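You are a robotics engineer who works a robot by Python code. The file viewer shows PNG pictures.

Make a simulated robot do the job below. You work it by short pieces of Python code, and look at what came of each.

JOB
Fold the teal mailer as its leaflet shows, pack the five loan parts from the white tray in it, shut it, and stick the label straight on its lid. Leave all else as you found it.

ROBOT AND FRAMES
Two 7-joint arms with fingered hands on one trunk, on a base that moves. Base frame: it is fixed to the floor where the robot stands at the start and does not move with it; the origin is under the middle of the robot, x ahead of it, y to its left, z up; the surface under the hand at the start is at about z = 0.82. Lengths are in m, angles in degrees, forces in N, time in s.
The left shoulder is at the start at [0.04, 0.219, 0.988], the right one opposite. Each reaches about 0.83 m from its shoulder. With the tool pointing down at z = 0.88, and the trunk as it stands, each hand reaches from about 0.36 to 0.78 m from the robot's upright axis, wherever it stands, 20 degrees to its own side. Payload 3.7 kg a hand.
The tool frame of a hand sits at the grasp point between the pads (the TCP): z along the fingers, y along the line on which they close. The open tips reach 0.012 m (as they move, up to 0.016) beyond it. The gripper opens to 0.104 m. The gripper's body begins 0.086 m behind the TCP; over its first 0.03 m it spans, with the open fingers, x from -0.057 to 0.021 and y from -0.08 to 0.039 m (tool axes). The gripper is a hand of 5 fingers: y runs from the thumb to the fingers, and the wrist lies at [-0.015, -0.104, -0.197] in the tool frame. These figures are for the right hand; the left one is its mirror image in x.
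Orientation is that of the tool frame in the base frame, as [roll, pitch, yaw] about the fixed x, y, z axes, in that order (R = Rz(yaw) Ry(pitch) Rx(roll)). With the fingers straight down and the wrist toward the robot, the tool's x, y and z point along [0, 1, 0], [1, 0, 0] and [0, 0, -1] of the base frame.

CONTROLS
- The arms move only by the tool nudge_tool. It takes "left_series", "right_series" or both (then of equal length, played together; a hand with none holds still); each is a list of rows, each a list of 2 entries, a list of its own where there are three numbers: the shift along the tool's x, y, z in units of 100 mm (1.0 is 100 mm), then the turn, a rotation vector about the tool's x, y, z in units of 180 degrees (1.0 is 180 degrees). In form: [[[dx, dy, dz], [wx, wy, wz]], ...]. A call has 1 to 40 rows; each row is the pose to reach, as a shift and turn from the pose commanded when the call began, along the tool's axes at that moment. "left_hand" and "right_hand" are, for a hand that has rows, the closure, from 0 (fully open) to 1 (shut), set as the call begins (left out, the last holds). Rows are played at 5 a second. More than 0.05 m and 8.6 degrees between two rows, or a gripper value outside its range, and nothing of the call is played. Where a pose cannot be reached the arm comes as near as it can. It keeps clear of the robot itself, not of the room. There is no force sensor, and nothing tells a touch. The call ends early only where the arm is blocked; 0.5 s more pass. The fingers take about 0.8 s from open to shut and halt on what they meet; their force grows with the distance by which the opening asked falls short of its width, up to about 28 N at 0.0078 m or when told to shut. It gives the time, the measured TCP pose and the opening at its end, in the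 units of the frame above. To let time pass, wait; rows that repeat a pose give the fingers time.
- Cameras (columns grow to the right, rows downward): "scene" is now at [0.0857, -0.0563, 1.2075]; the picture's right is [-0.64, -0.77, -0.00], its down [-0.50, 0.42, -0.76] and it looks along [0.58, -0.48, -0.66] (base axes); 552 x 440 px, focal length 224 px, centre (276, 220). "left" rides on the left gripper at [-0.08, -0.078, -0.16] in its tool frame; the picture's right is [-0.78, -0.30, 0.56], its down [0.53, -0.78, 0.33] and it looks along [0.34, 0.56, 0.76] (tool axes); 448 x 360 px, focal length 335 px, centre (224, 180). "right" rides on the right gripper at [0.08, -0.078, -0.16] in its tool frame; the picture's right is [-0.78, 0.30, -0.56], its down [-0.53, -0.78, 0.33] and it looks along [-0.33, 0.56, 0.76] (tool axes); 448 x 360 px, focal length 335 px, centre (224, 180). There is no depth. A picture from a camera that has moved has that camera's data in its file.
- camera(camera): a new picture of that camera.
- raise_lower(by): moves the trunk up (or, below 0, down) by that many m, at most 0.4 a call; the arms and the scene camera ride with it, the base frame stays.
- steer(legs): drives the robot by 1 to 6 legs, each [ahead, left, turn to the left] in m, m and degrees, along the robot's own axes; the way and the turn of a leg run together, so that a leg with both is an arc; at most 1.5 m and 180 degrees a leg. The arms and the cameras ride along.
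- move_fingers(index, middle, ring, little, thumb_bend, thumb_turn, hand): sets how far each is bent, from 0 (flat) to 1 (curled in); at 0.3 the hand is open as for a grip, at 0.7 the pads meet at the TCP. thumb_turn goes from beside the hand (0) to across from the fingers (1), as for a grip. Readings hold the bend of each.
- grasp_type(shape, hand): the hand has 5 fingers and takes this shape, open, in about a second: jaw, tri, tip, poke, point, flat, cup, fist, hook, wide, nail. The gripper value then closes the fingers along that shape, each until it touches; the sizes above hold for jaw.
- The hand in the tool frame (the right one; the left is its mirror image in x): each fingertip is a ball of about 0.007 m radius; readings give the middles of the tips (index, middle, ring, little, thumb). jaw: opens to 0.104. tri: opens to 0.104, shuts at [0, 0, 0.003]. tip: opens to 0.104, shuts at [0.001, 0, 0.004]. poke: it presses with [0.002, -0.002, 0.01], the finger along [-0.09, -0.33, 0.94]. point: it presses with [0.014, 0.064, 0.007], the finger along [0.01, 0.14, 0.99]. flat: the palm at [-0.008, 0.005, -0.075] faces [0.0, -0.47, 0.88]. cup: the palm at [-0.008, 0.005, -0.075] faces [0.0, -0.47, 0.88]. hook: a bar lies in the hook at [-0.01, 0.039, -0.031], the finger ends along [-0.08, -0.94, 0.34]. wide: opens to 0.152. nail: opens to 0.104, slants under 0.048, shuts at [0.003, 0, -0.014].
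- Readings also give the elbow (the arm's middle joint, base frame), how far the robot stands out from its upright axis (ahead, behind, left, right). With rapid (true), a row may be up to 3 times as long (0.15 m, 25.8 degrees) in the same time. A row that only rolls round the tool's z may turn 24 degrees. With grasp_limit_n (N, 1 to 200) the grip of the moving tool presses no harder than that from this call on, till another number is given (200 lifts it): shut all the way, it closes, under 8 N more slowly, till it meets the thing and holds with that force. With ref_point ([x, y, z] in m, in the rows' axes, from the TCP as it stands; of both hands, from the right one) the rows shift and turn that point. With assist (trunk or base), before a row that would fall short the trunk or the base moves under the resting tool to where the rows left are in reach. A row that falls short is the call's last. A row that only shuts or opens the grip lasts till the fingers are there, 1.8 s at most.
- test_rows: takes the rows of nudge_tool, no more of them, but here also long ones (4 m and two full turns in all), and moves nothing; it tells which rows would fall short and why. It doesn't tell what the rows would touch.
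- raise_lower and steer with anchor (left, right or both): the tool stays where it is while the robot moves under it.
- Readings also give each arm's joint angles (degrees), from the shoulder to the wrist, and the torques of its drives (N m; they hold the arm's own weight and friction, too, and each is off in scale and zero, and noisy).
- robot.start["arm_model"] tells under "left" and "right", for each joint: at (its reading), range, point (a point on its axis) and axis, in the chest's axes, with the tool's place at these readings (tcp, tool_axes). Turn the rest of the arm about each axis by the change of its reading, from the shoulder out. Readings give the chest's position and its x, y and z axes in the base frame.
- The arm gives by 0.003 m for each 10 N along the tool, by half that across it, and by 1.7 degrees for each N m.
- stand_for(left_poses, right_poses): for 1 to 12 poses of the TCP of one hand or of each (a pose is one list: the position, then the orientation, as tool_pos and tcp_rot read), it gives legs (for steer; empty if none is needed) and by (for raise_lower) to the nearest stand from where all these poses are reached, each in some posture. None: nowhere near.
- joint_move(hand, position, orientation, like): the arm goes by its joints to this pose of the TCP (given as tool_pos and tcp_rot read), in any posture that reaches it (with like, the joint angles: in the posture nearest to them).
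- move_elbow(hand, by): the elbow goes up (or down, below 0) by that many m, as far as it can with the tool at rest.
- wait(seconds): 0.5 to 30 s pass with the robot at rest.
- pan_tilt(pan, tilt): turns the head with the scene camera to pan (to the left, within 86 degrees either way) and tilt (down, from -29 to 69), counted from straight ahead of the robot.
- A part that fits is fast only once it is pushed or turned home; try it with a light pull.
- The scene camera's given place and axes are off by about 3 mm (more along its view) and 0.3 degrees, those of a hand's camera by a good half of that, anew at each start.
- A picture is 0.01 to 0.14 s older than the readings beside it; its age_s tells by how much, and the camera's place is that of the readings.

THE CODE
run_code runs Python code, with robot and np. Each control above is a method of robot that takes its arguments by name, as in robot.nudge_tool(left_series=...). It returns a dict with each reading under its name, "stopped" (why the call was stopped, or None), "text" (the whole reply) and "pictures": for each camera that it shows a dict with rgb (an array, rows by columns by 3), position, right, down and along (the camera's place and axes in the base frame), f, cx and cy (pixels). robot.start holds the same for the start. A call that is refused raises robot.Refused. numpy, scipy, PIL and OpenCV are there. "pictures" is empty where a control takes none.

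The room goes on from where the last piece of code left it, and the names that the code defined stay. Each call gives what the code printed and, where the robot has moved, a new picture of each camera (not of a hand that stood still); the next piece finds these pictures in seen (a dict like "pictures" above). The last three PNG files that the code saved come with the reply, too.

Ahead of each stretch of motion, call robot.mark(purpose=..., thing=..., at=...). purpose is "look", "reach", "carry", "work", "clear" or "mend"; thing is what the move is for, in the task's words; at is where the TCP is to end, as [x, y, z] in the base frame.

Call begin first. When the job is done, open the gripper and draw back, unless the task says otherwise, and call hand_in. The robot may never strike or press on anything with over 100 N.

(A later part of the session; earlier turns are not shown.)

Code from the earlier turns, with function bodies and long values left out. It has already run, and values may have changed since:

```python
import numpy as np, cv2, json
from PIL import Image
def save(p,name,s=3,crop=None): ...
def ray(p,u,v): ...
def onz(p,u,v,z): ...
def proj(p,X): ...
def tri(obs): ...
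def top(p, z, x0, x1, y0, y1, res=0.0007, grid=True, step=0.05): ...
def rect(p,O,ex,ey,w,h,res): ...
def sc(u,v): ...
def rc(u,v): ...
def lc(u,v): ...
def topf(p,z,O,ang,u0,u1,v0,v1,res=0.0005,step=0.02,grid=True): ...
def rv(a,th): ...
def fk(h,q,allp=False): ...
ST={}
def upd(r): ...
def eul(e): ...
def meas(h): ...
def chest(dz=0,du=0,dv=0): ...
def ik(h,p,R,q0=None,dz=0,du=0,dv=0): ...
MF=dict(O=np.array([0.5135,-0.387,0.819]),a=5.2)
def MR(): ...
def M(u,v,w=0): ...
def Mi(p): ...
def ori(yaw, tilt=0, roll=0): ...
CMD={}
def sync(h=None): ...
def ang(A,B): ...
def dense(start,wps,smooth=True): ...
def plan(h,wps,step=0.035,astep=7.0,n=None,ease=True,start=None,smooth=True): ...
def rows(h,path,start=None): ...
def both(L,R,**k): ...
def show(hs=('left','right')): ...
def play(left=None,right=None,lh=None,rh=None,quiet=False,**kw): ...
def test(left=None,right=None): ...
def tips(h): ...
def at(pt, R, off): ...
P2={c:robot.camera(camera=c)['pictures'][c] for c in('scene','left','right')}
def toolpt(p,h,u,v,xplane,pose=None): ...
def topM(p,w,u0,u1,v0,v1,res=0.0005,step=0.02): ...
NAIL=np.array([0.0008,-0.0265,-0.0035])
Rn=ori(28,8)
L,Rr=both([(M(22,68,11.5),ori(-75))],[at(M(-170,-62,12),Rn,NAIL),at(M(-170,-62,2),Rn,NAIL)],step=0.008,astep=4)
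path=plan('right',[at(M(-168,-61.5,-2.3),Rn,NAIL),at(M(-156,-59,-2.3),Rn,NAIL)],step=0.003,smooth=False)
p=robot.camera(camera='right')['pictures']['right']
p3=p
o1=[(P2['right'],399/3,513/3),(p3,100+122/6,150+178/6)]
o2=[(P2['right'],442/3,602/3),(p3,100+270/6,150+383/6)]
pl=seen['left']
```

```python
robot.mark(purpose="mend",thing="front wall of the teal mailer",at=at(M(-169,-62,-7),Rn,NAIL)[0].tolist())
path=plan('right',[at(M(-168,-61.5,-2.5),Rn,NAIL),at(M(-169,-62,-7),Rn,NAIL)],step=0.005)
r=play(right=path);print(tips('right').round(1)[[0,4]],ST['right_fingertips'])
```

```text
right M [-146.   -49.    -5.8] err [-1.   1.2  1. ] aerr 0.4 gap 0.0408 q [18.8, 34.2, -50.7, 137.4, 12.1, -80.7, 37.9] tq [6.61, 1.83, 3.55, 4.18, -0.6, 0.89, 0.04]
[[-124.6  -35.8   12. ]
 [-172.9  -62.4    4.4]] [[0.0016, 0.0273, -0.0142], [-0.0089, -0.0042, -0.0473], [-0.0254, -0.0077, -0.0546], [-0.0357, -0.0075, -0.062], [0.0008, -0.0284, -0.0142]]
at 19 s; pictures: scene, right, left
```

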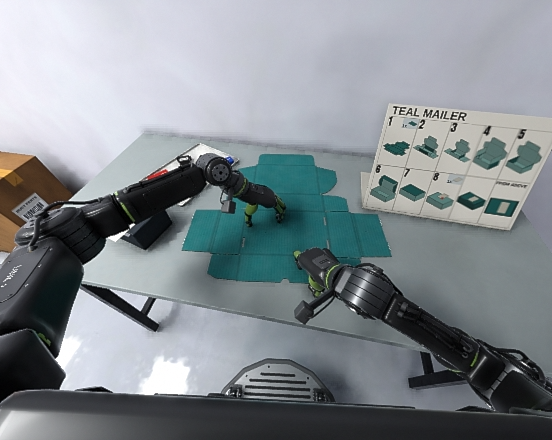

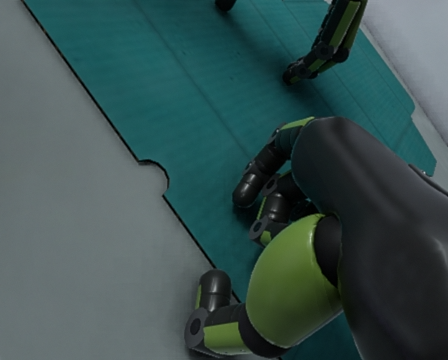

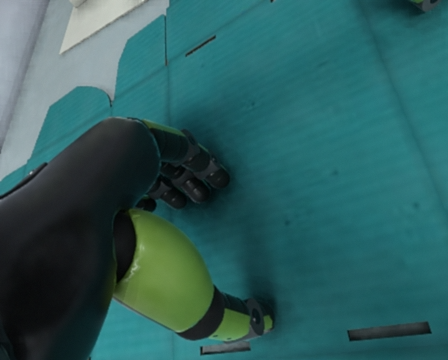

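```python
show();print(ST['chest position'],ST['left_fingertips'])
path=plan('right',[at(M(-169,-62,-9.2),Rn,NAIL)],step=0.005)
r=play(right=path,quiet=True);show();print(tips('right').round(1)[[0,4]],ST['right_fingertips'],ST['chest position'])
p=robot.camera(camera='right')['pictures']['right'];save(p,'a.png',6,(100,150,300,360))
```

```text
left M [23.4 66.1 12.3] err [ 1.4 -1.9  4.6] aerr 0.3 gap 0.0761 q [67.9, 32.0, -75.3, 83.9, 89.0, -57.3, -30.7] tq [10.29, 1.71, 5.03, 2.36, -0.02, 0.06, -0.24]
right M [-146.   -49.    -5.8] err [-1.   1.2  1. ] aerr 0.4 gap 0.0408 q [18.8, 34.2, -50.7, 137.4, 12.1, -80.7, 37.9] tq [6.61, 1.83, 3.55, 4.18, -0.6, 0.89, 0.04]
[0.0195, -0.4207, 1.1363] [[-0.0063, 0.0446, 0.0043], [0.0116, 0.0441, 0.004], [0.0273, 0.0467, -0.0001], [0.0417, 0.0471, -0.0134], [0.0014, -0.0422, 0.0043]]
left M [23.3 66.3 11.9] err [ 1.3 -1.7  4.2] aerr 0.5 gap 0.0738 q [67.7, 32.1, -75.3, 84.0, 89.0, -57.0, -30.7] tq [10.3, 2.17, 5.7, 3.03, 0.14, 0.11, -0.25]
right M [-145.9  -49.6   -6.2] err [-0.9  0.6  2.8] aerr 0.2 gap 0.0408 q [18.6, 34.3, -50.7, 137.4, 11.9, -80.4, 37.9] tq [6.3, 1.94, 3.21, 3.27, -0.32, 0.53, 0.0]
[[-124.5  -36.4   11.7]
 [-171.5  -62.3    5.2]] [[0.0016, 0.0273, -0.0142], [-0.0089, -0.0042, -0.0473], [-0.0254, -0.0077, -0.0546], [-0.0357, -0.0075, -0.062], [0.0009, -0.0267, -0.0153]] [0.0194, -0.4206, 1.1364]
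at 19 s; pictures: scene, a.png
```

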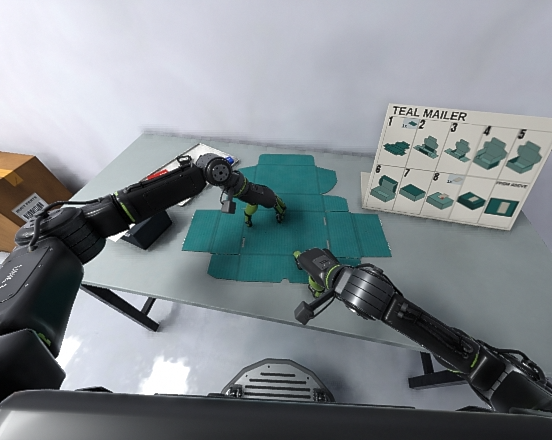

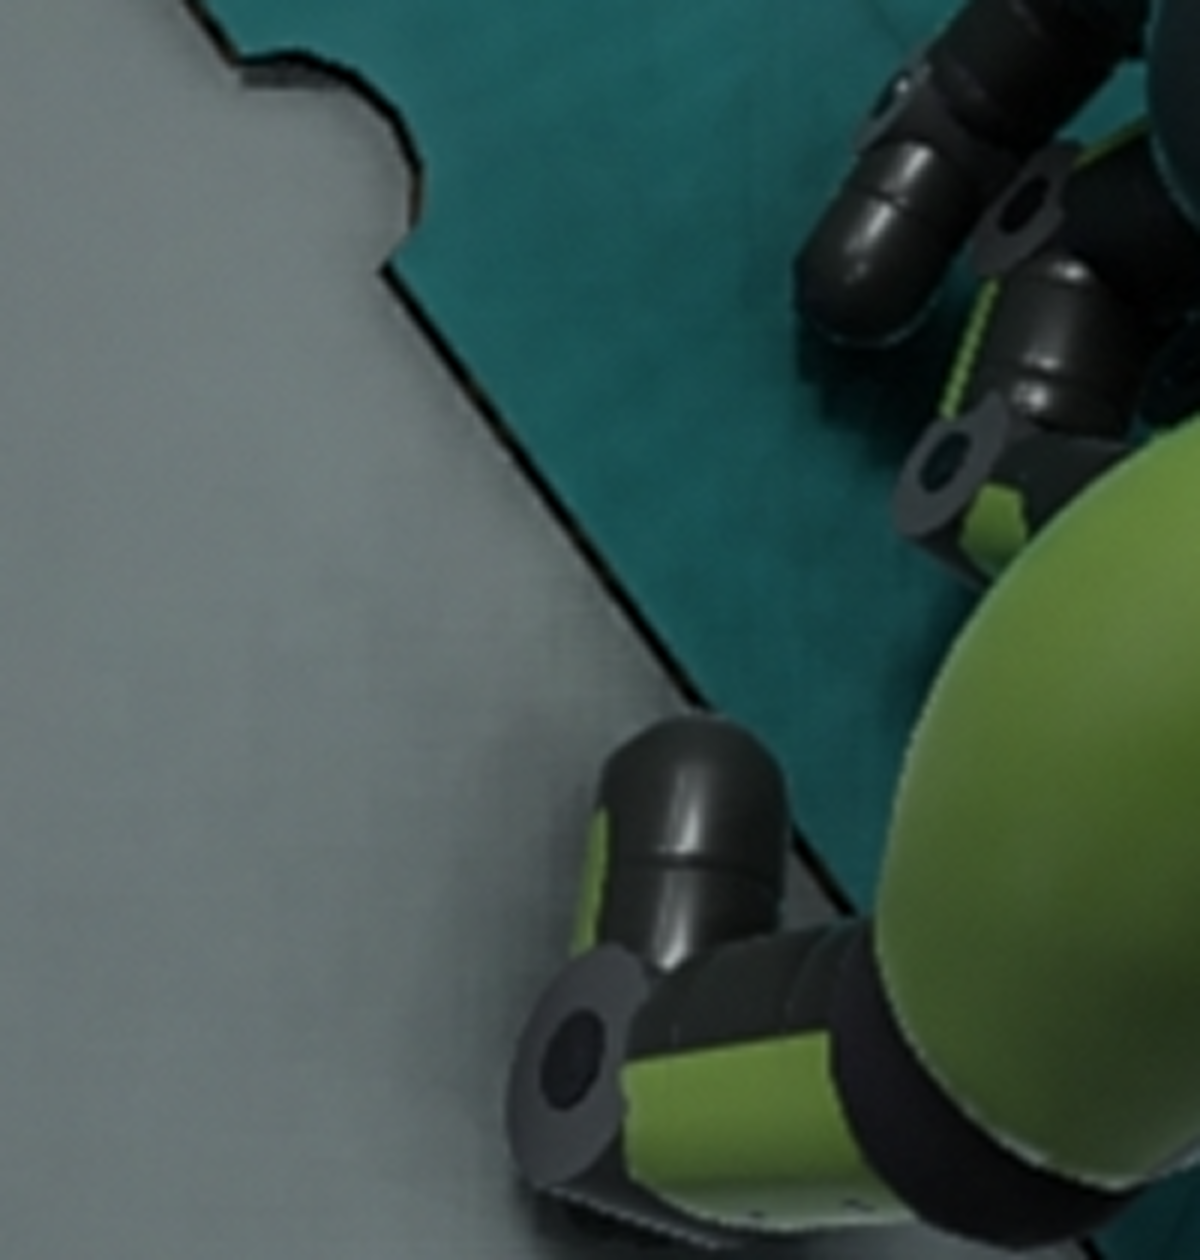

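```python
robot.mark(purpose="work",thing="front wall of the teal mailer",at=at(M(-155,-59,-9),Rn,NAIL)[0].tolist())
path=plan('right',[at(M(-154,-59,-8.8),Rn,NAIL)],step=0.003,smooth=False)
r=play(right=path,quiet=True);show();print(tips('right').round(1)[[0,4]],ST['right_fingertips'])
p=robot.camera(camera='right')['pictures']['right'];save(p,'a.png',6,(100,150,300,360))
Image.fromarray(topM(p,-1.5,-200,180,-140,220)).save('b.png')
```

```text
left M [22.3 66.9 11.3] err [ 0.3 -1.1  3.6] aerr 0.6 gap 0.0748 q [67.6, 32.2, -75.2, 84.0, 89.0, -56.8, -30.9] tq [10.53, 1.81, 5.65, 3.26, 0.27, 0.1, -0.15]
right M [-132.4  -45.9   -5. ] err [-2.4  1.3  3.6] aerr 0.6 gap 0.0415 q [20.5, 33.1, -50.1, 135.0, 13.9, -80.3, 36.9] tq [7.87, 1.33, 4.17, 2.08, -0.95, 0.92, -0.04]
[[-110.8  -32.7   12.7]
 [-160.9  -58.6    6. ]] [[0.0016, 0.0273, -0.0142], [-0.0089, -0.0042, -0.0473], [-0.0254, -0.0077, -0.0546], [-0.0357, -0.0075, -0.062], [0.0022, -0.0294, -0.015]]
at 21 s; pictures: scene, right, a.png, b.png
```

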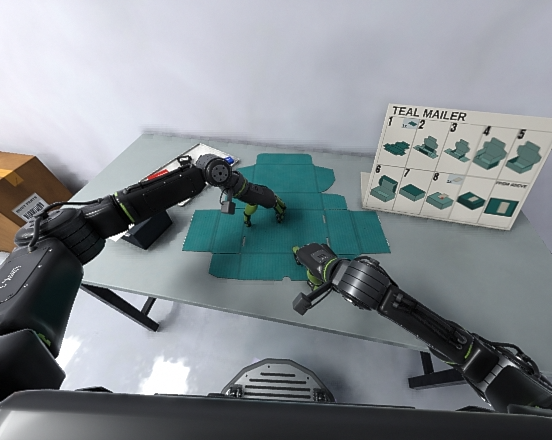

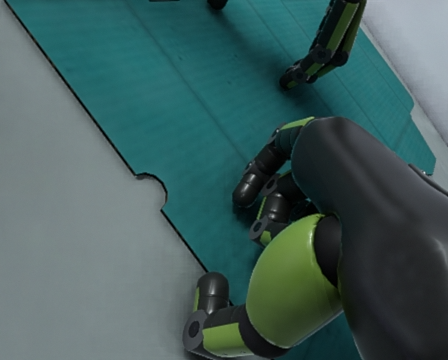

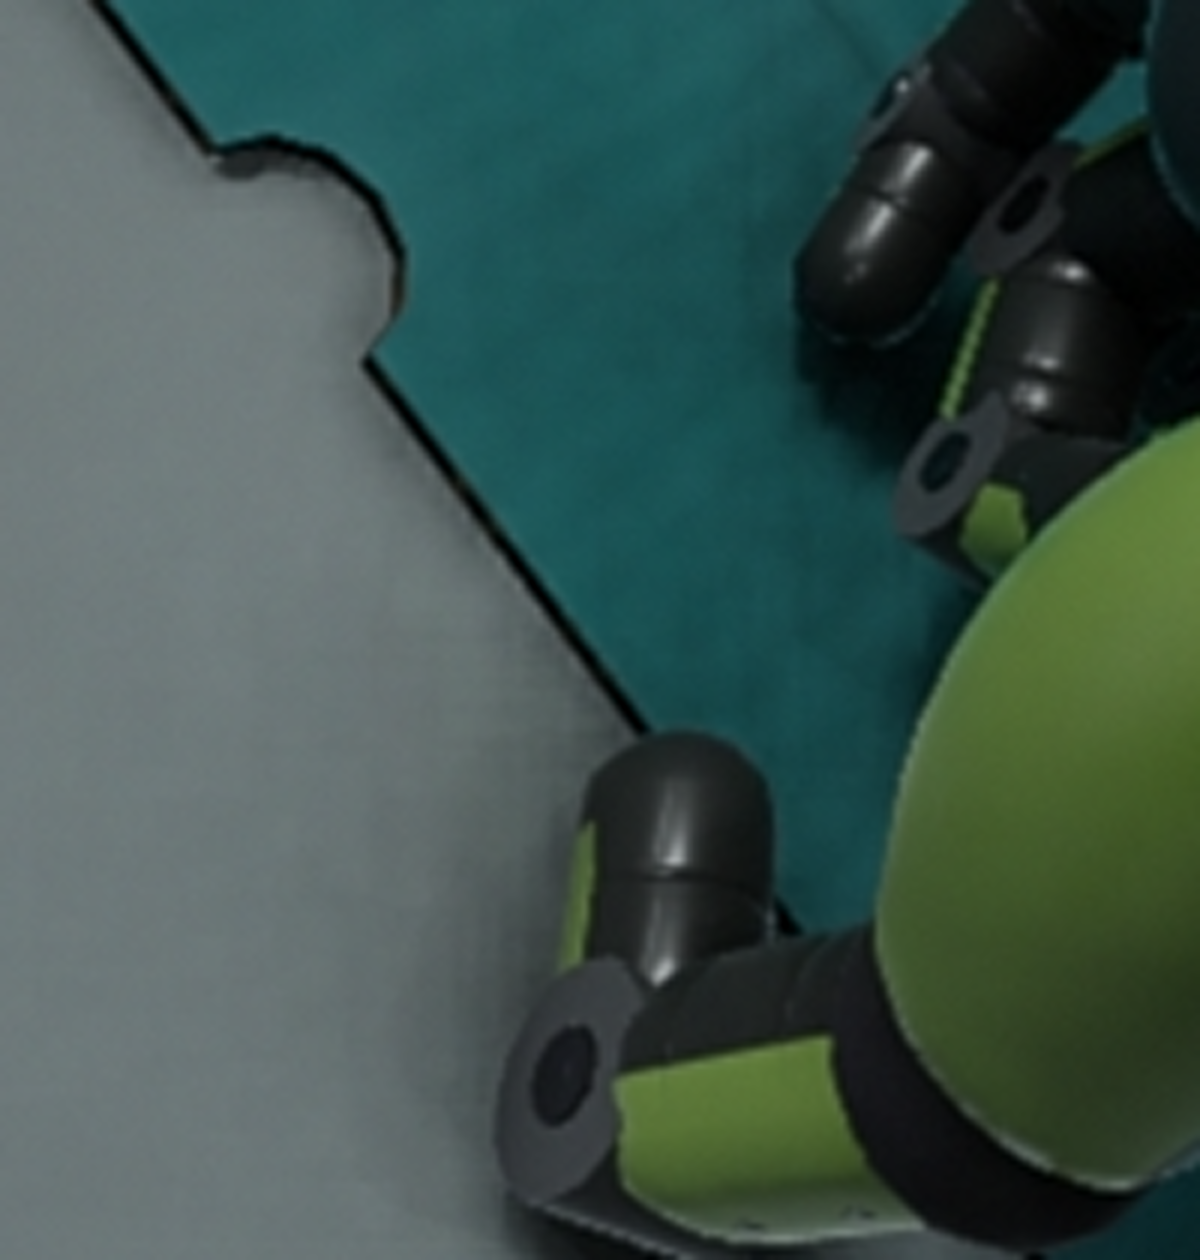

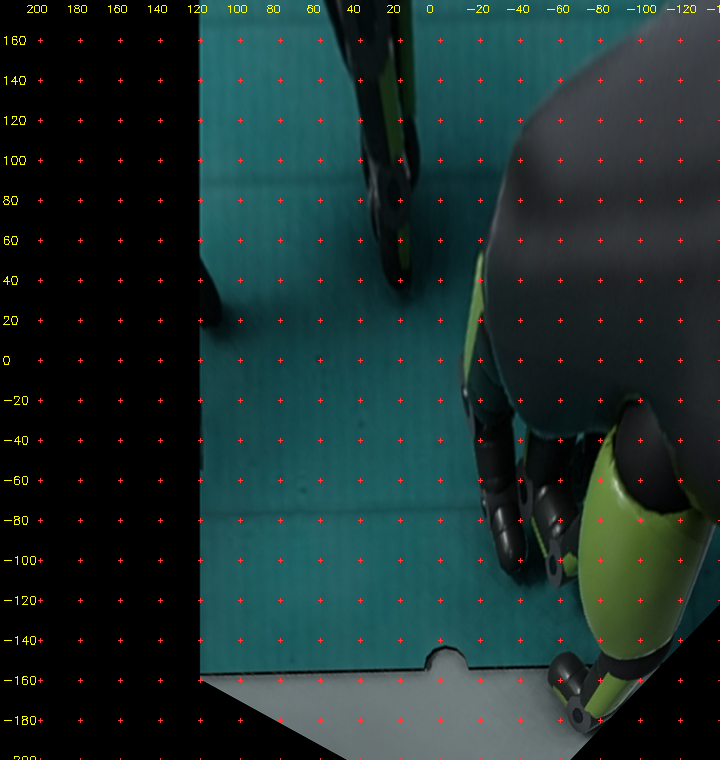

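```python
robot.mark(purpose="work",thing="front wall of the teal mailer",at=at(M(-151,-59,8),Rn,NAIL)[0].tolist())
path=plan('right',[at(M(-153.5,-59,-2),Rn,NAIL),at(M(-151.5,-59,8),Rn,NAIL)],step=0.003)
r=play(right=path,quiet=True);show();print(tips('right').round(1)[[0,4]],ST['right_fingertips'])
p=robot.camera(camera='right')['pictures']['right'];save(p,'a.png',6,(100,150,300,360))
Image.fromarray(topM(p,-1.5,-200,180,-140,220)).save('b.png')
```

```text
left M [23.4 67.1 11.2] err [ 1.4 -0.9  3.5] aerr 0.6 gap 0.0749 q [67.6, 32.2, -75.2, 84.1, 89.0, -56.8, -30.8] tq [10.49, 1.97, 5.31, 3.05, 0.17, -0.04, -0.18]
right M [-128.1  -47.     8.4] err [-0.6  0.2  0.2] aerr 0.3 gap 0.0405 q [22.4, 32.5, -49.1, 136.0, 15.6, -82.8, 36.8] tq [8.3, 0.69, 4.05, 3.96, -0.46, 0.73, 0.0]
[[-106.6  -33.8   26.2]
 [-154.9  -58.9   19.9]] [[0.0016, 0.0273, -0.0142], [-0.0089, -0.0042, -0.0473], [-0.0254, -0.0077, -0.0546], [-0.0357, -0.0075, -0.062], [0.0021, -0.0274, -0.0154]]
at 23 s; pictures: scene, right, a.png, b.png
```

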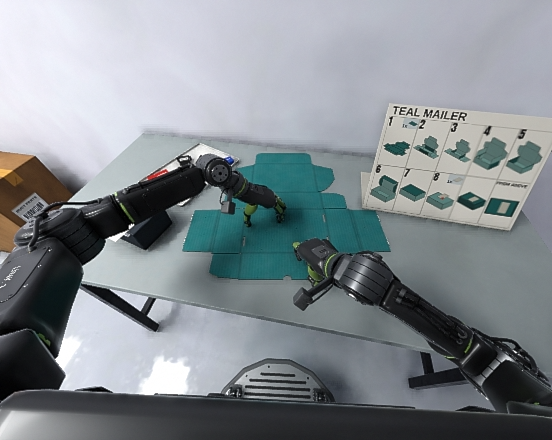

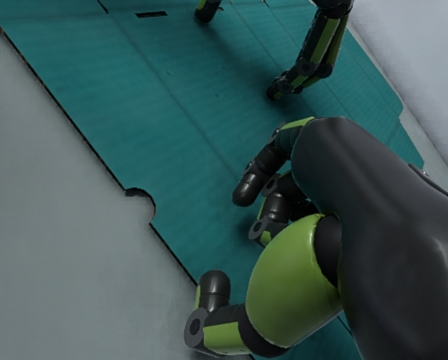

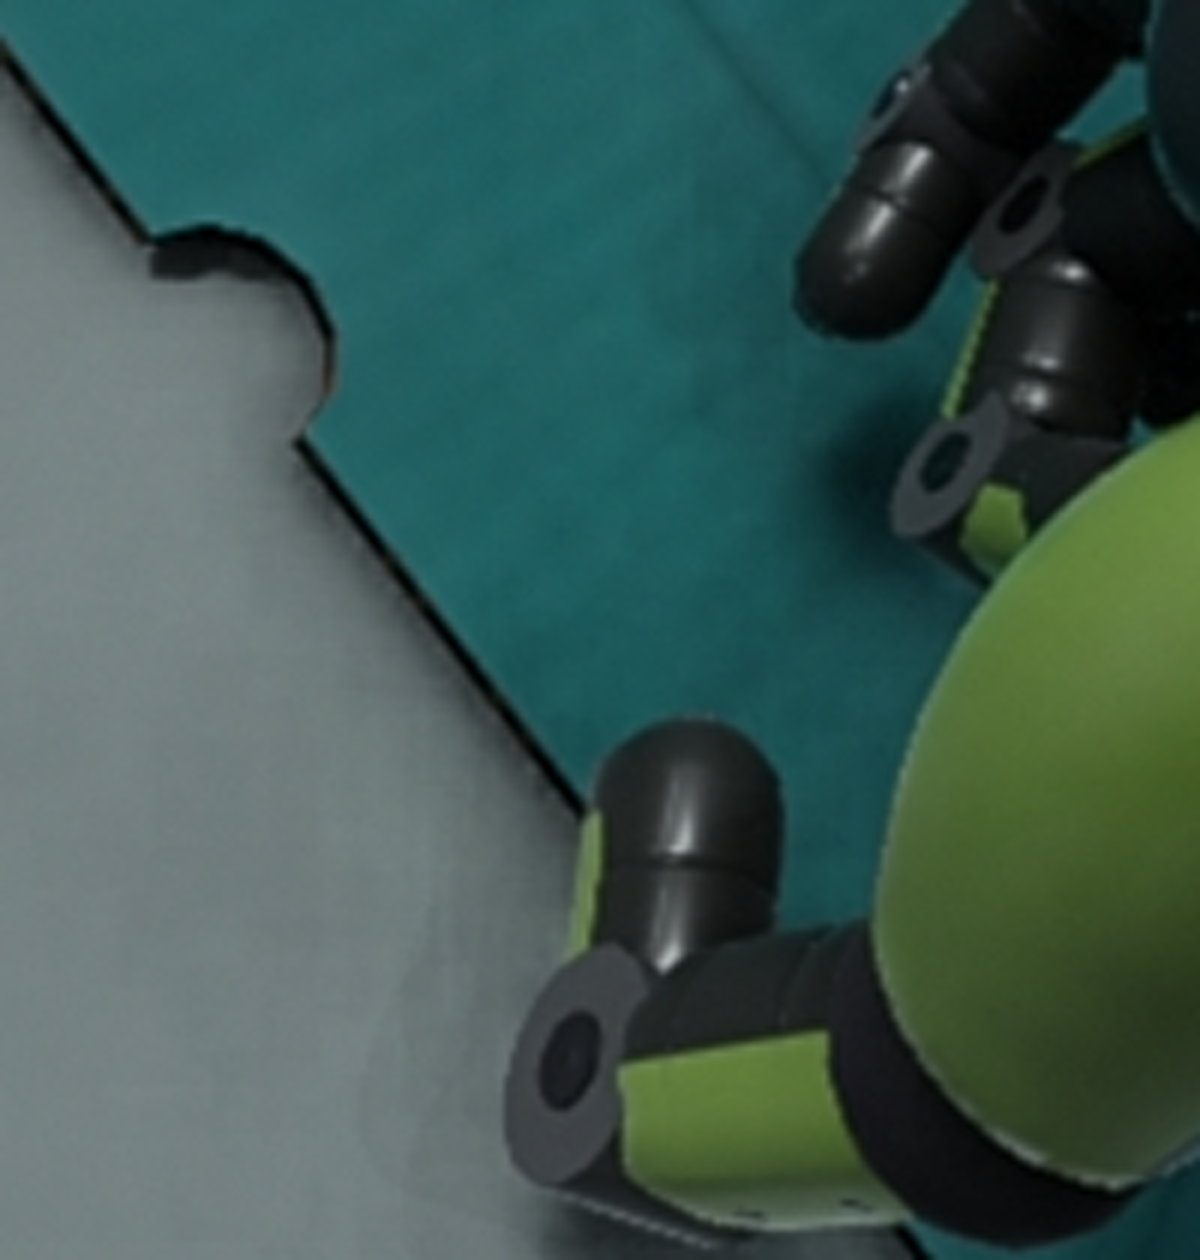

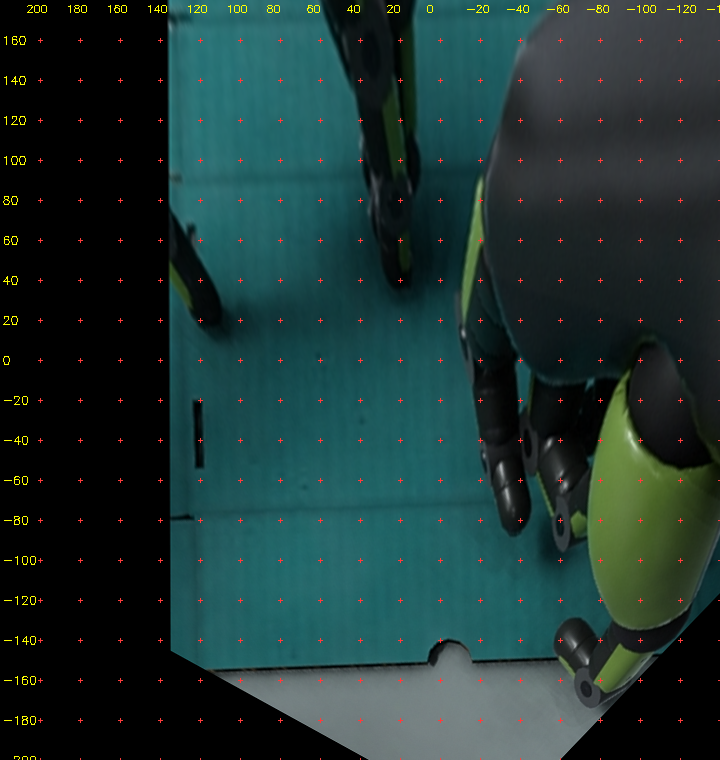

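```python
TB=np.array([0.0012,-0.028,-0.0148])
def arcF(th,delta,uc=-72,v=-45,R=78.5,phi=35):
    t=np.radians(th);f=np.radians(phi)
    return M(uc-(R-delta)*np.cos(t)-7.8*np.cos(f),v,(R-delta)*np.sin(t)+7.8*np.sin(f))
robot.mark(purpose="mend",thing="front wall of the teal mailer",at=at(arcF(40,10),Rn,TB)[0].tolist())
pa=plan('right',[at(M(-165,-49,13),Rn,TB),at(M(-165,-47,3),Rn,TB)],step=0.008)
pb=plan('right',[at(M(-153,-45,3),Rn,TB)],step=0.004,start=pa[-1],ease=False)
pc=[at(arcF(th,d),Rn,TB) for th,d in[(1.5,4.8),(3.5,5.5),(6,6.2),(9,7),(12,7.6),(16,8.2),(20,8.8),(25,9.3),(30,9.6),(35,9.8),(40,10)]]
Lp=plan('left',[(CMD['left'][0]+[0,0,-0.003],CMD['left'][1])],n=3)
r=play(left=Lp,right=pa+pb+pc);print(tips('right').round(1)[[0,4]],ST['right_fingertips'],ST['left_fingertips'])
p=robot.camera(camera='right')['pictures']['right'];save(p,'a.png',3)
```

```text
left M [24.2 66.6 11.2] err [ 2.2 -1.4  6.5] aerr 0.8 gap 0.0749 q [67.6, 31.9, -75.1, 83.4, 89.3, -57.0, -31.5] tq [8.06, 1.52, 3.82, 3.45, 0.4, -0.52, -0.12]
right M [-107.8  -31.9   36.1] err [-3.8  0.2 -1.6] aerr 0.4 gap 0.042 q [28.7, 27.4, -47.5, 133.3, 19.6, -88.4, 35.4] tq [11.64, -0.46, 5.76, 3.1, -1.12, 1.97, 0.08]
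[[ -86.3  -18.7   53.8]
 [-134.1  -43.2   48.6]] [[0.0016, 0.0273, -0.0142], [-0.0089, -0.0042, -0.0473], [-0.0254, -0.0077, -0.0546], [-0.0357, -0.0075, -0.062], [0.0023, -0.0266, -0.0162]] [[-0.0063, 0.0446, 0.0043], [0.0116, 0.0445, 0.0026], [0.0273, 0.0467, -0.0001], [0.0417, 0.0471, -0.0134], [0.0019, -0.0467, 0.0024]]
at 27 s; pictures: scene, right, a.png
```

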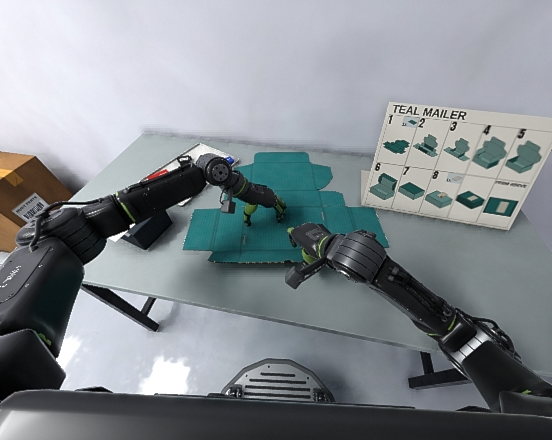

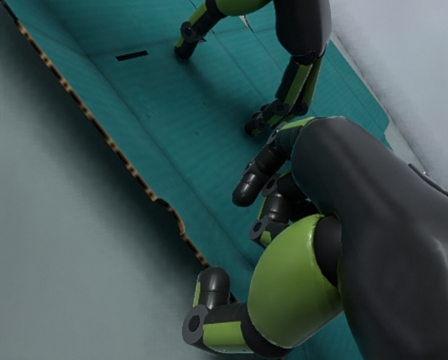

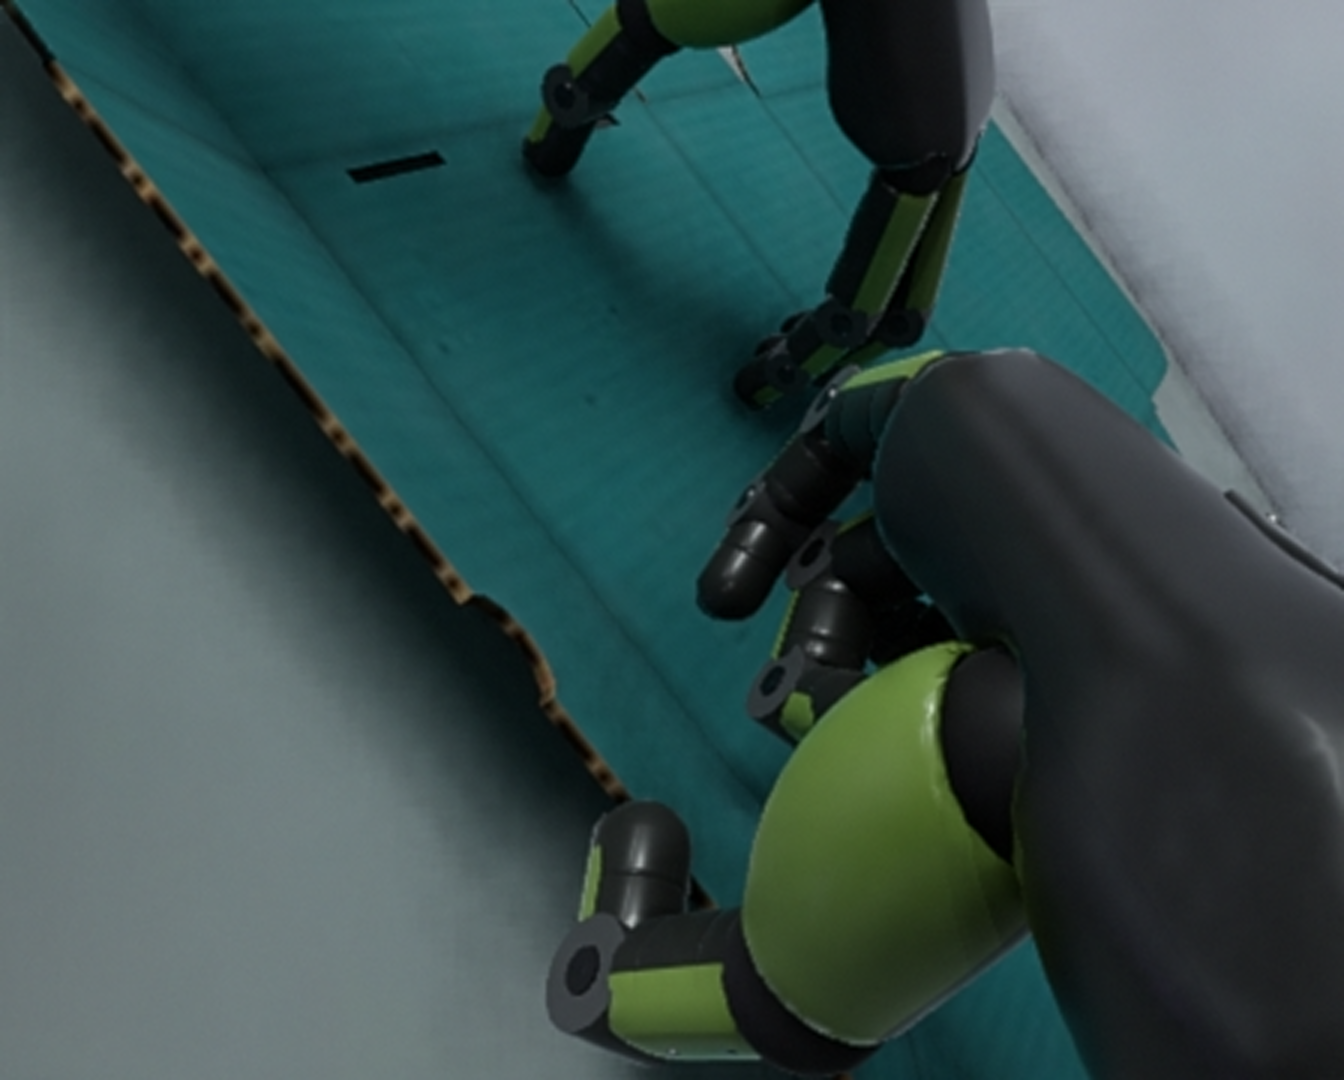

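```python
for w in(-1,1):
    print([Mi(onz(p,u/3,v/3,MF['O'][2]+w/1000)).round(1) for u,v in[(262,168),(430,385),(750,805),(352,177),(441,159)]])
uc=-68.5
def face(th,r,uc=uc,v=-50,off=9):
    t=np.radians(th);return M(uc-r*np.cos(t)-off*np.sin(t),v,r*np.sin(t)-off*np.cos(t))
pc=[at(arcF(th,d,uc=ucc),Rn,TB) for th,d,ucc in[(45,9,-71.5),(51,7.5,-70.5),(57,6.5,-70),(63,6,-69.5)]]
pc+=[at(face(th,r,v=v,off=o),Rn,TB) for th,r,v,o in[(67,74,-45,7),(70,70,-46,9),(75,66,-47,9),(83,63,-48,9),(92,62,-50,9),(101,62,-50,9),(110,62,-50,9),(117,62,-50,9),(121,62,-50,9),(121,62,-50,9),(112,62,-50,9),(100,62,-50,9),(90,62,-50,9),(82,62,-50,9)]]
test(right=pc)
robot.mark(purpose="work",thing="front wall of the teal mailer",at=pc[-1][0].tolist())
r=play(right=pc);print(tips('right').round(1)[[0,4]])
p=robot.camera(camera='right')['pictures']['right'];save(p,'a.png',3)
p=robot.camera(camera='left')['pictures']['left'];save(p,'b.png',3)
p=robot.camera(camera='scene')['pictures']['scene'];save(p,'c.png',6,(170,130,410,320))
```

```text
[array([-72. , 125.6,  -1. ]), array([-68.8,  59.3,  -1. ]), array([-63.7, -70.7,  -1. ]), array([-48.9, 119.3,  -1. ]), array([-16.1, 120.5,  -1. ])]
[array([-73.7, 124.1,   1. ]), array([-70.5,  58.5,   1. ]), array([-65.5, -70. ,   1. ]), array([-50.9, 117.9,   1. ]), array([-18.4, 119.1,   1. ])]
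every row is in reach
right fingertips at the last pose, as now bent (base frame): [[0.477, -0.413, 0.89], [0.453, -0.442, 0.919], [0.458, -0.457, 0.926], [0.463, -0.468, 0.933], [0.431, -0.442, 0.885]]
right M [-60.4 -35.7  50.5] err [-1.2  1.4  1.1] aerr 0.2 gap 0.0411 q [34.1, 26.6, -44.6, 125.7, 25.2, -85.6, 31.9] tq [11.01, 0.7, 4.86, 3.32, -0.4, 0.82, 0.04]
[[-39.  -22.6  68.4]
 [-86.7 -47.1  62.8]]
at 31 s; pictures: scene, right, a.png, b.png, c.png
```

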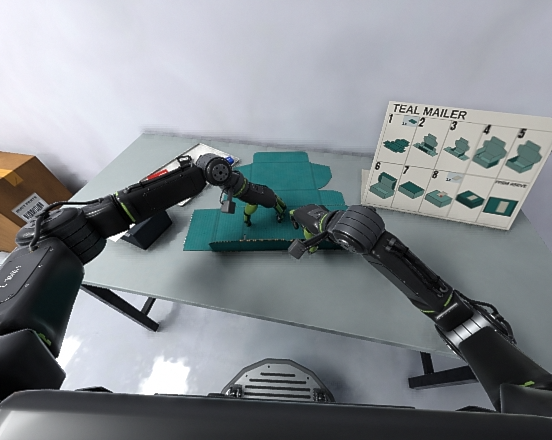

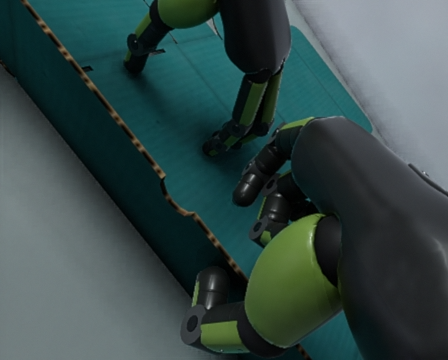

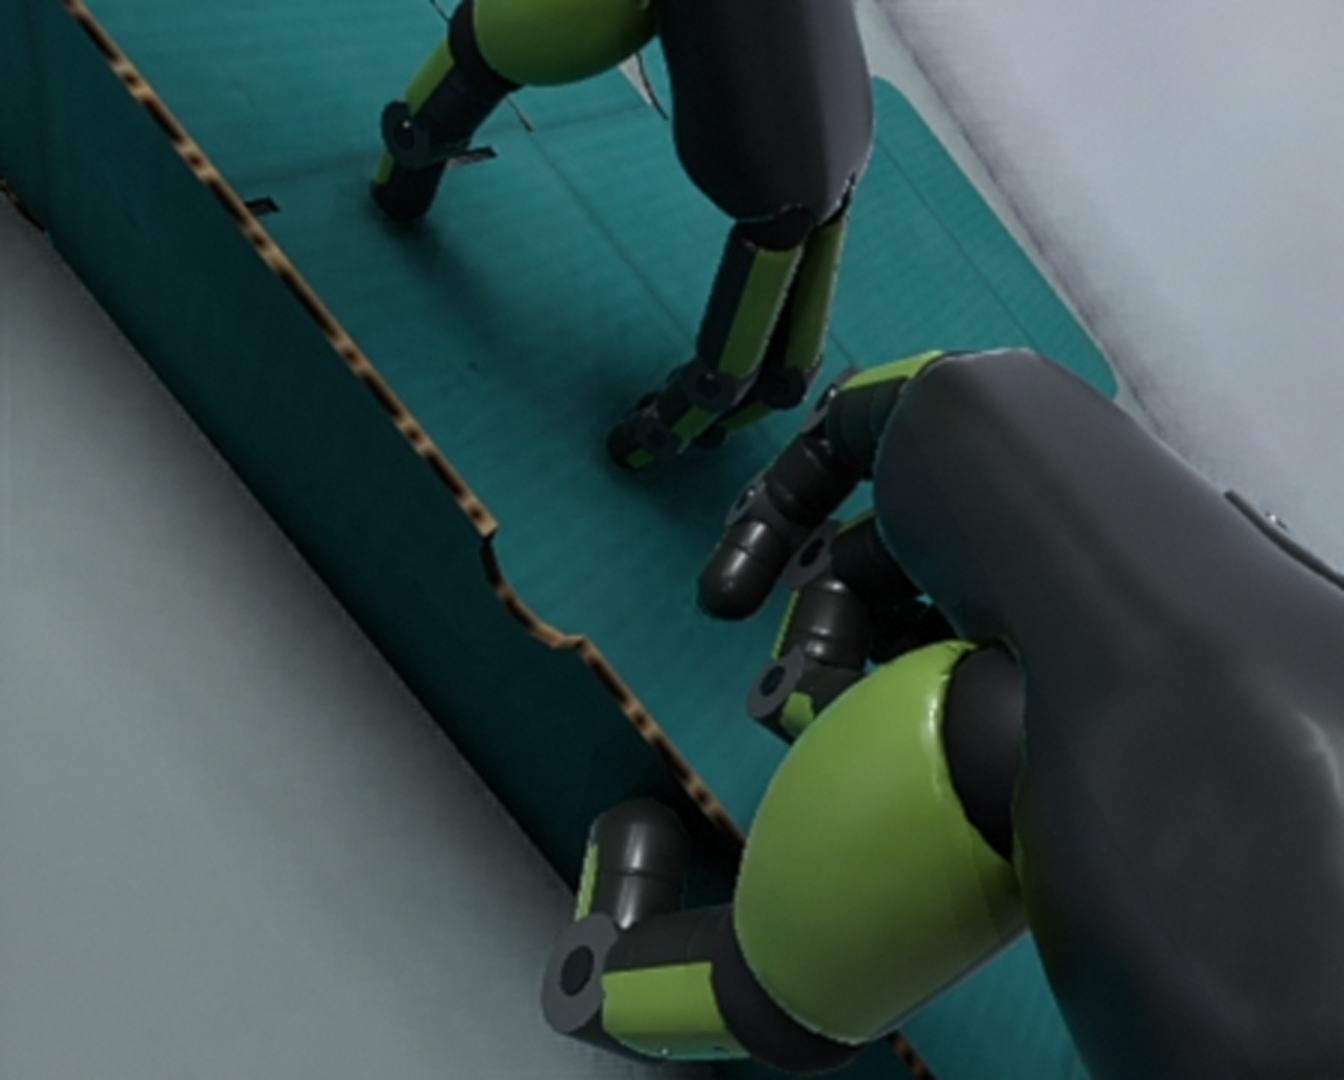

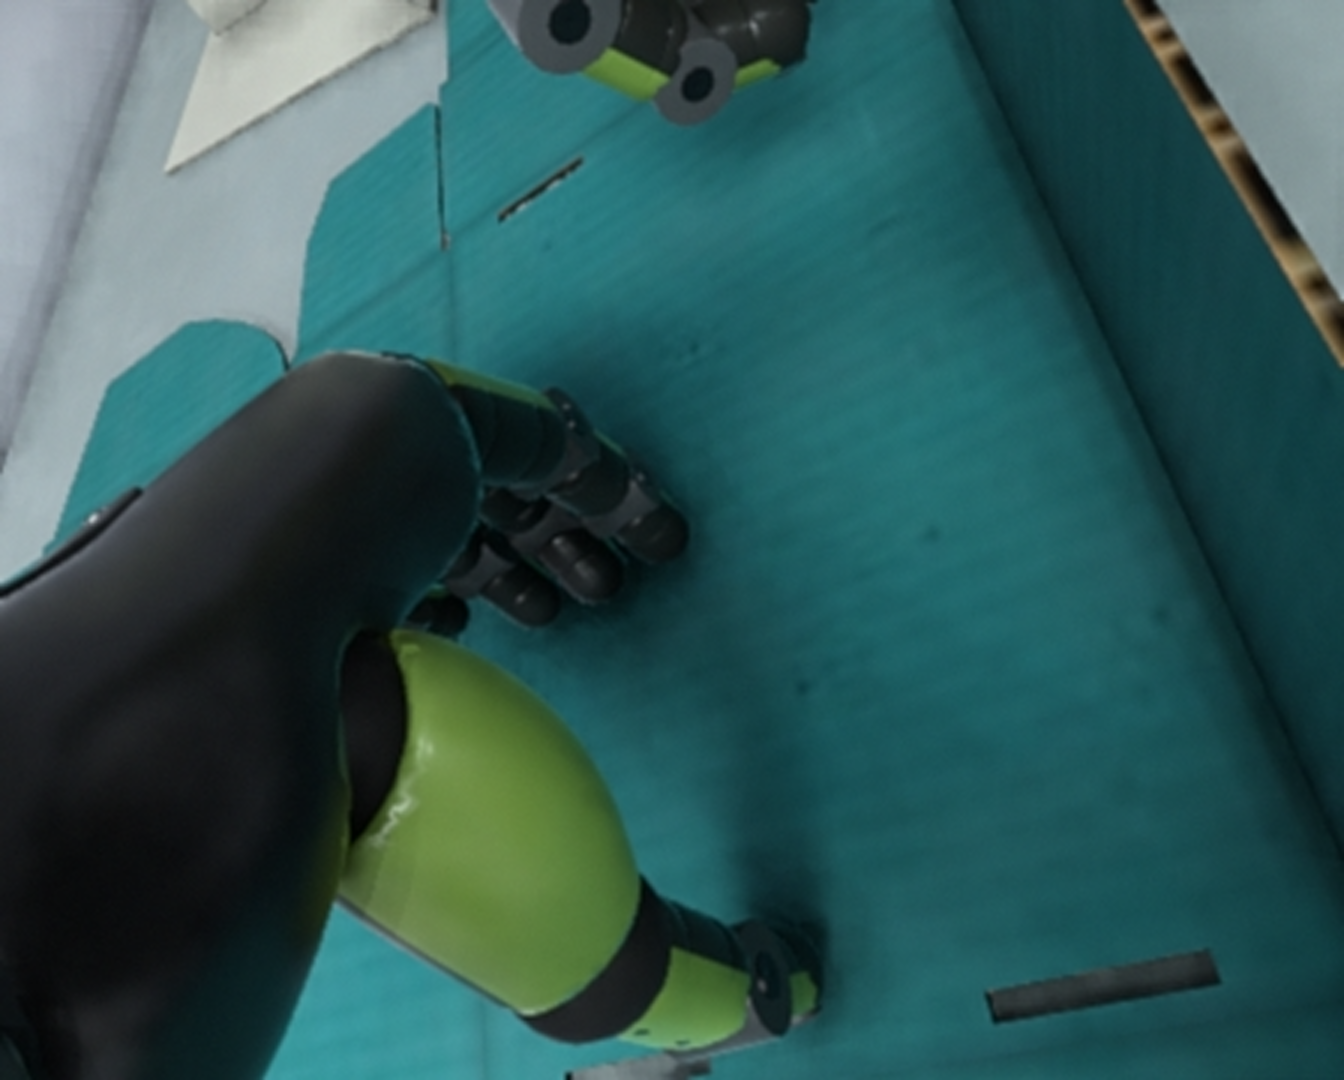

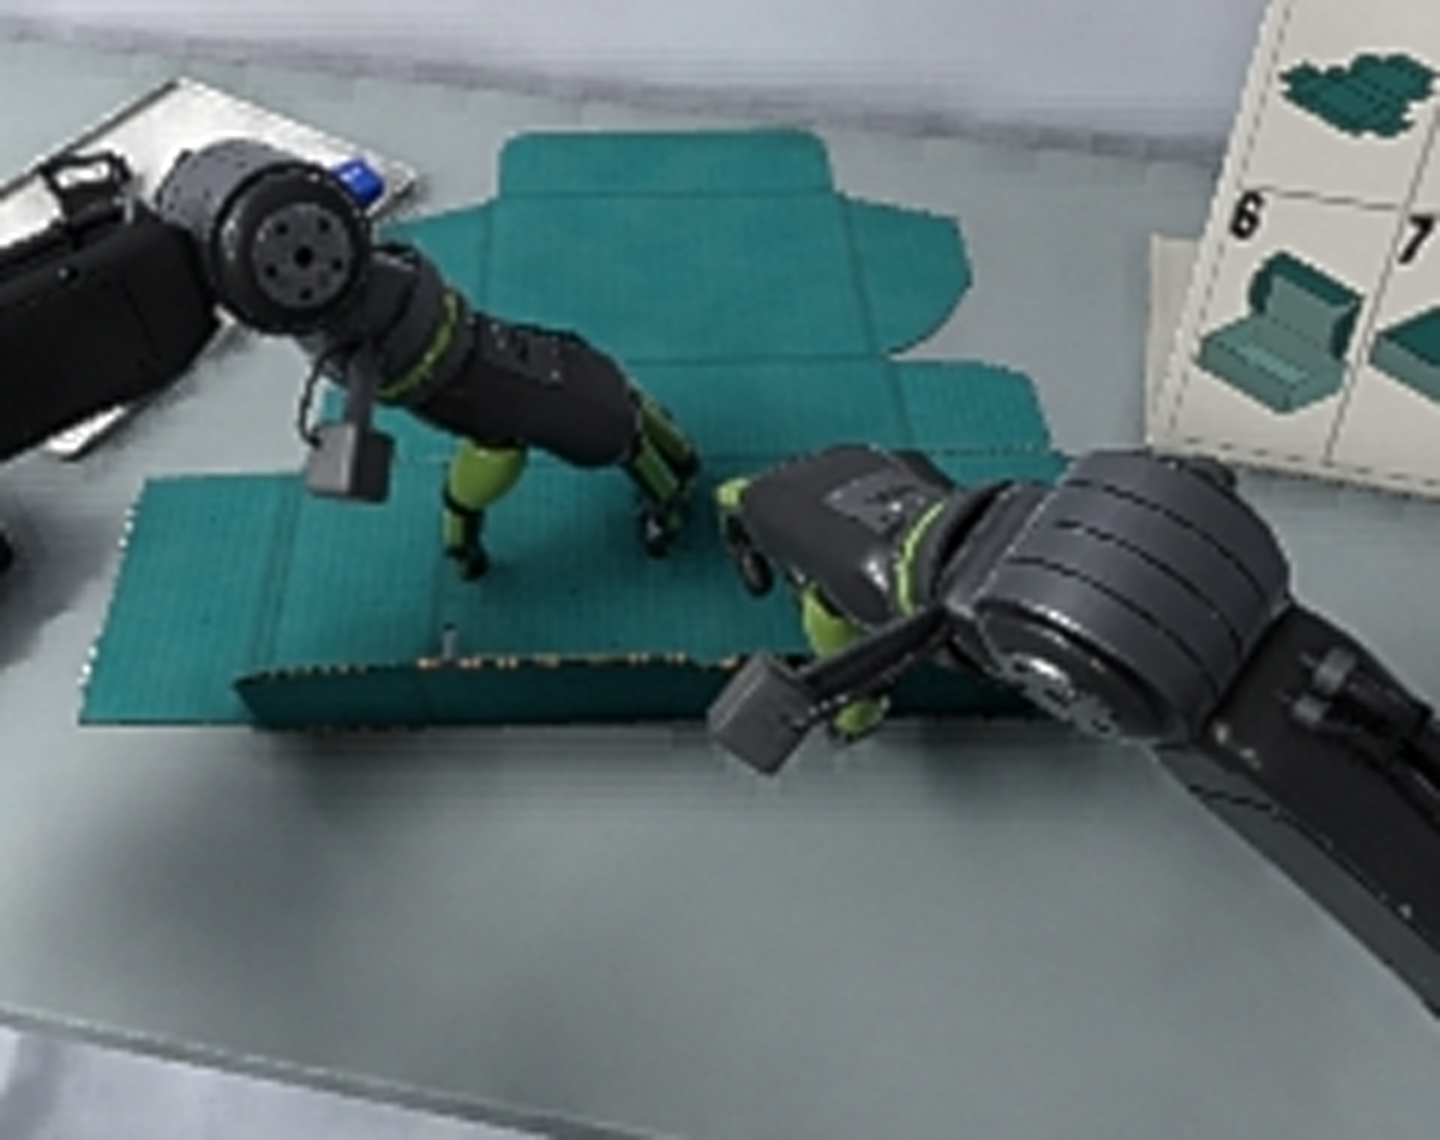

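```python
def wallang(p,pix,uc_of_v,R=78.5):
    # pixel on the wall's top edge -> angle
    out=[]
    for u,v in pix:
        o,d=ray(p,u,v);o=Mi(o);d=MR().T@d
        ss=np.arange(50,600,0.2);X=o+ss[:,None]*d
        rr=np.hypot(X[:,0]-uc_of_v(X[:,1]),X[:,2]+1)
        i=np.where(rr<R)[0]
        if len(i): x=X[i[0]];out.append((round(float(np.degrees(np.arctan2(x[2]+1,-(x[0]-uc_of_v(x[1]))))),1),x.round(0)))
    return out
ucv=lambda v:-67.5-0.042*v
print(wallang(seen['right'],[(490/3,530/3),(72/3,5/3),(735/3,835/3)],ucv))
pc=[at(face(th,62),Rn,TB) for th in(75,68,61,55)]
robot.mark(purpose="clear",thing="front wall of the teal mailer",at=pc[-1][0].tolist())
r=play(right=pc);print(tips('right').round(1)[[0,4]],ST['right_fingertips'][4])
p=robot.camera(camera='right')['pictures']['right'];save(p,'a.png',3)
```

```text
[(77.8, array([-84.,   7.,  76.])), (76.3, array([-91., 109.,  75.])), (79.0, array([-80., -54.,  76.]))]
right M [-86.  -35.6  34.7] err [-1.4  1.5 -0.2] aerr 0.4 gap 0.0411 q [30.0, 27.8, -46.2, 129.7, 21.7, -85.5, 33.7] tq [9.92, 0.82, 4.39, 3.51, -0.49, 0.85, 0.04]
[[ -64.5  -22.4   52.5]
 [-113.4  -48.4   46.4]] [0.0017, -0.0284, -0.0157]
at 32 s; pictures: scene, right, a.png
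```

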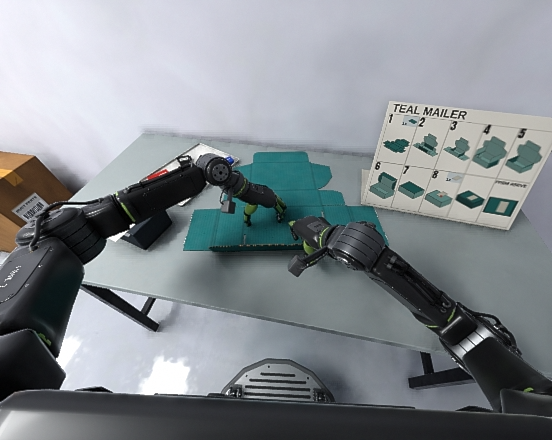

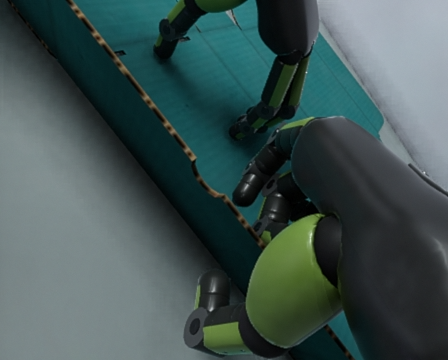

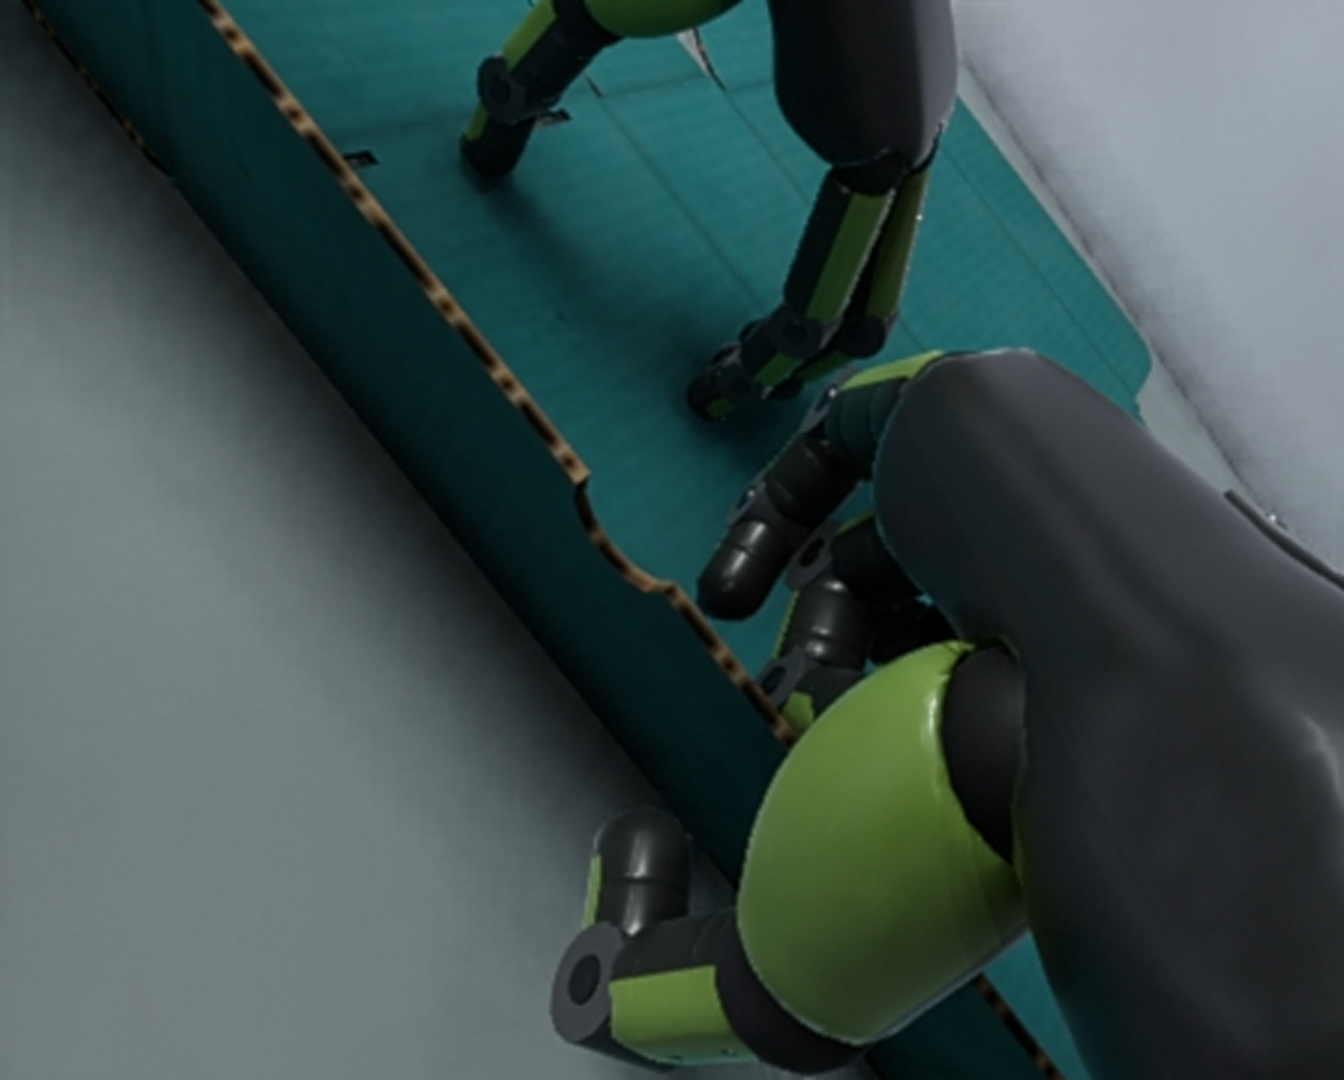

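```python
print(wallang(p,[(582/3,475/3),(208/3,2/3),(790/3,737/3)],ucv))
```

```text
[(68.2, array([-97.,   6.,  72.])), (67.0, array([-102.,   99.,   71.])), (69.0, array([-94., -46.,  72.]))]
at 32 s; pictures: none, as the robot has not moved
```

```python
def face(th,r,uc=-65.3,v=-58,off=9.3,wc=-1):
    t=np.radians(th);return M(uc-r*np.cos(t)-off*np.sin(t),v,wc+r*np.sin(t)-off*np.cos(t))
pc=[at(face(th,r_,v=v),Rn,TB) for th,r_,v in[(63,63,-53),(72,64,-56),(83,64,-58),(95,64,-58),(107,64,-58),(119,64,-58),(130,64,-58),(139,64,-58),(146,64,-58),(150,64,-58)]]
robot.mark(purpose="work",thing="front wall of the teal mailer",at=pc[-1][0].tolist())
r=play(right=pc);print(tips('right').round(1)[[0,4]],ST['right_fingertips'][4])
pm=robot.camera(camera='right')['pictures']['right'];save(pm,'a.png',3)
pc=[at(face(th,64),Rn,TB) for th in(144,133,120,107,94,83,75)]
robot.mark(purpose="clear",thing="front wall of the teal mailer",at=pc[-1][0].tolist())
r=play(right=pc);print(tips('right').round(1)[[0,4]],ST['right_fingertips'][4])
p=robot.camera(camera='right')['pictures']['right'];save(p,'b.png',3)
```

```text
right M [  9.4 -43.1  34.1] err [-2.9  1.9  5.8] aerr 0.3 gap 0.0412 q [38.3, 24.5, -43.0, 109.8, 29.2, -76.5, 24.3] tq [10.78, 1.49, 4.14, 0.72, -1.03, 0.8, -0.12]
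[[ 30.9 -30.   51.9]
 [-16.8 -56.1  46.3]] [0.0009, -0.0273, -0.0161]
right M [-63.8 -45.   51. ] err [0.1 0.1 3.3] aerr 0.2 gap 0.0413 q [33.5, 28.4, -44.2, 127.3, 26.1, -85.2, 32.2] tq [8.94, 1.15, 3.12, 1.99, -0.05, 0.18, 0.01]
[[-42.4 -31.9  68.9]
 [-90.8 -57.2  62.5]] [0.0019, -0.0276, -0.0155]
at 36 s; pictures: scene, right, a.png, b.png
```

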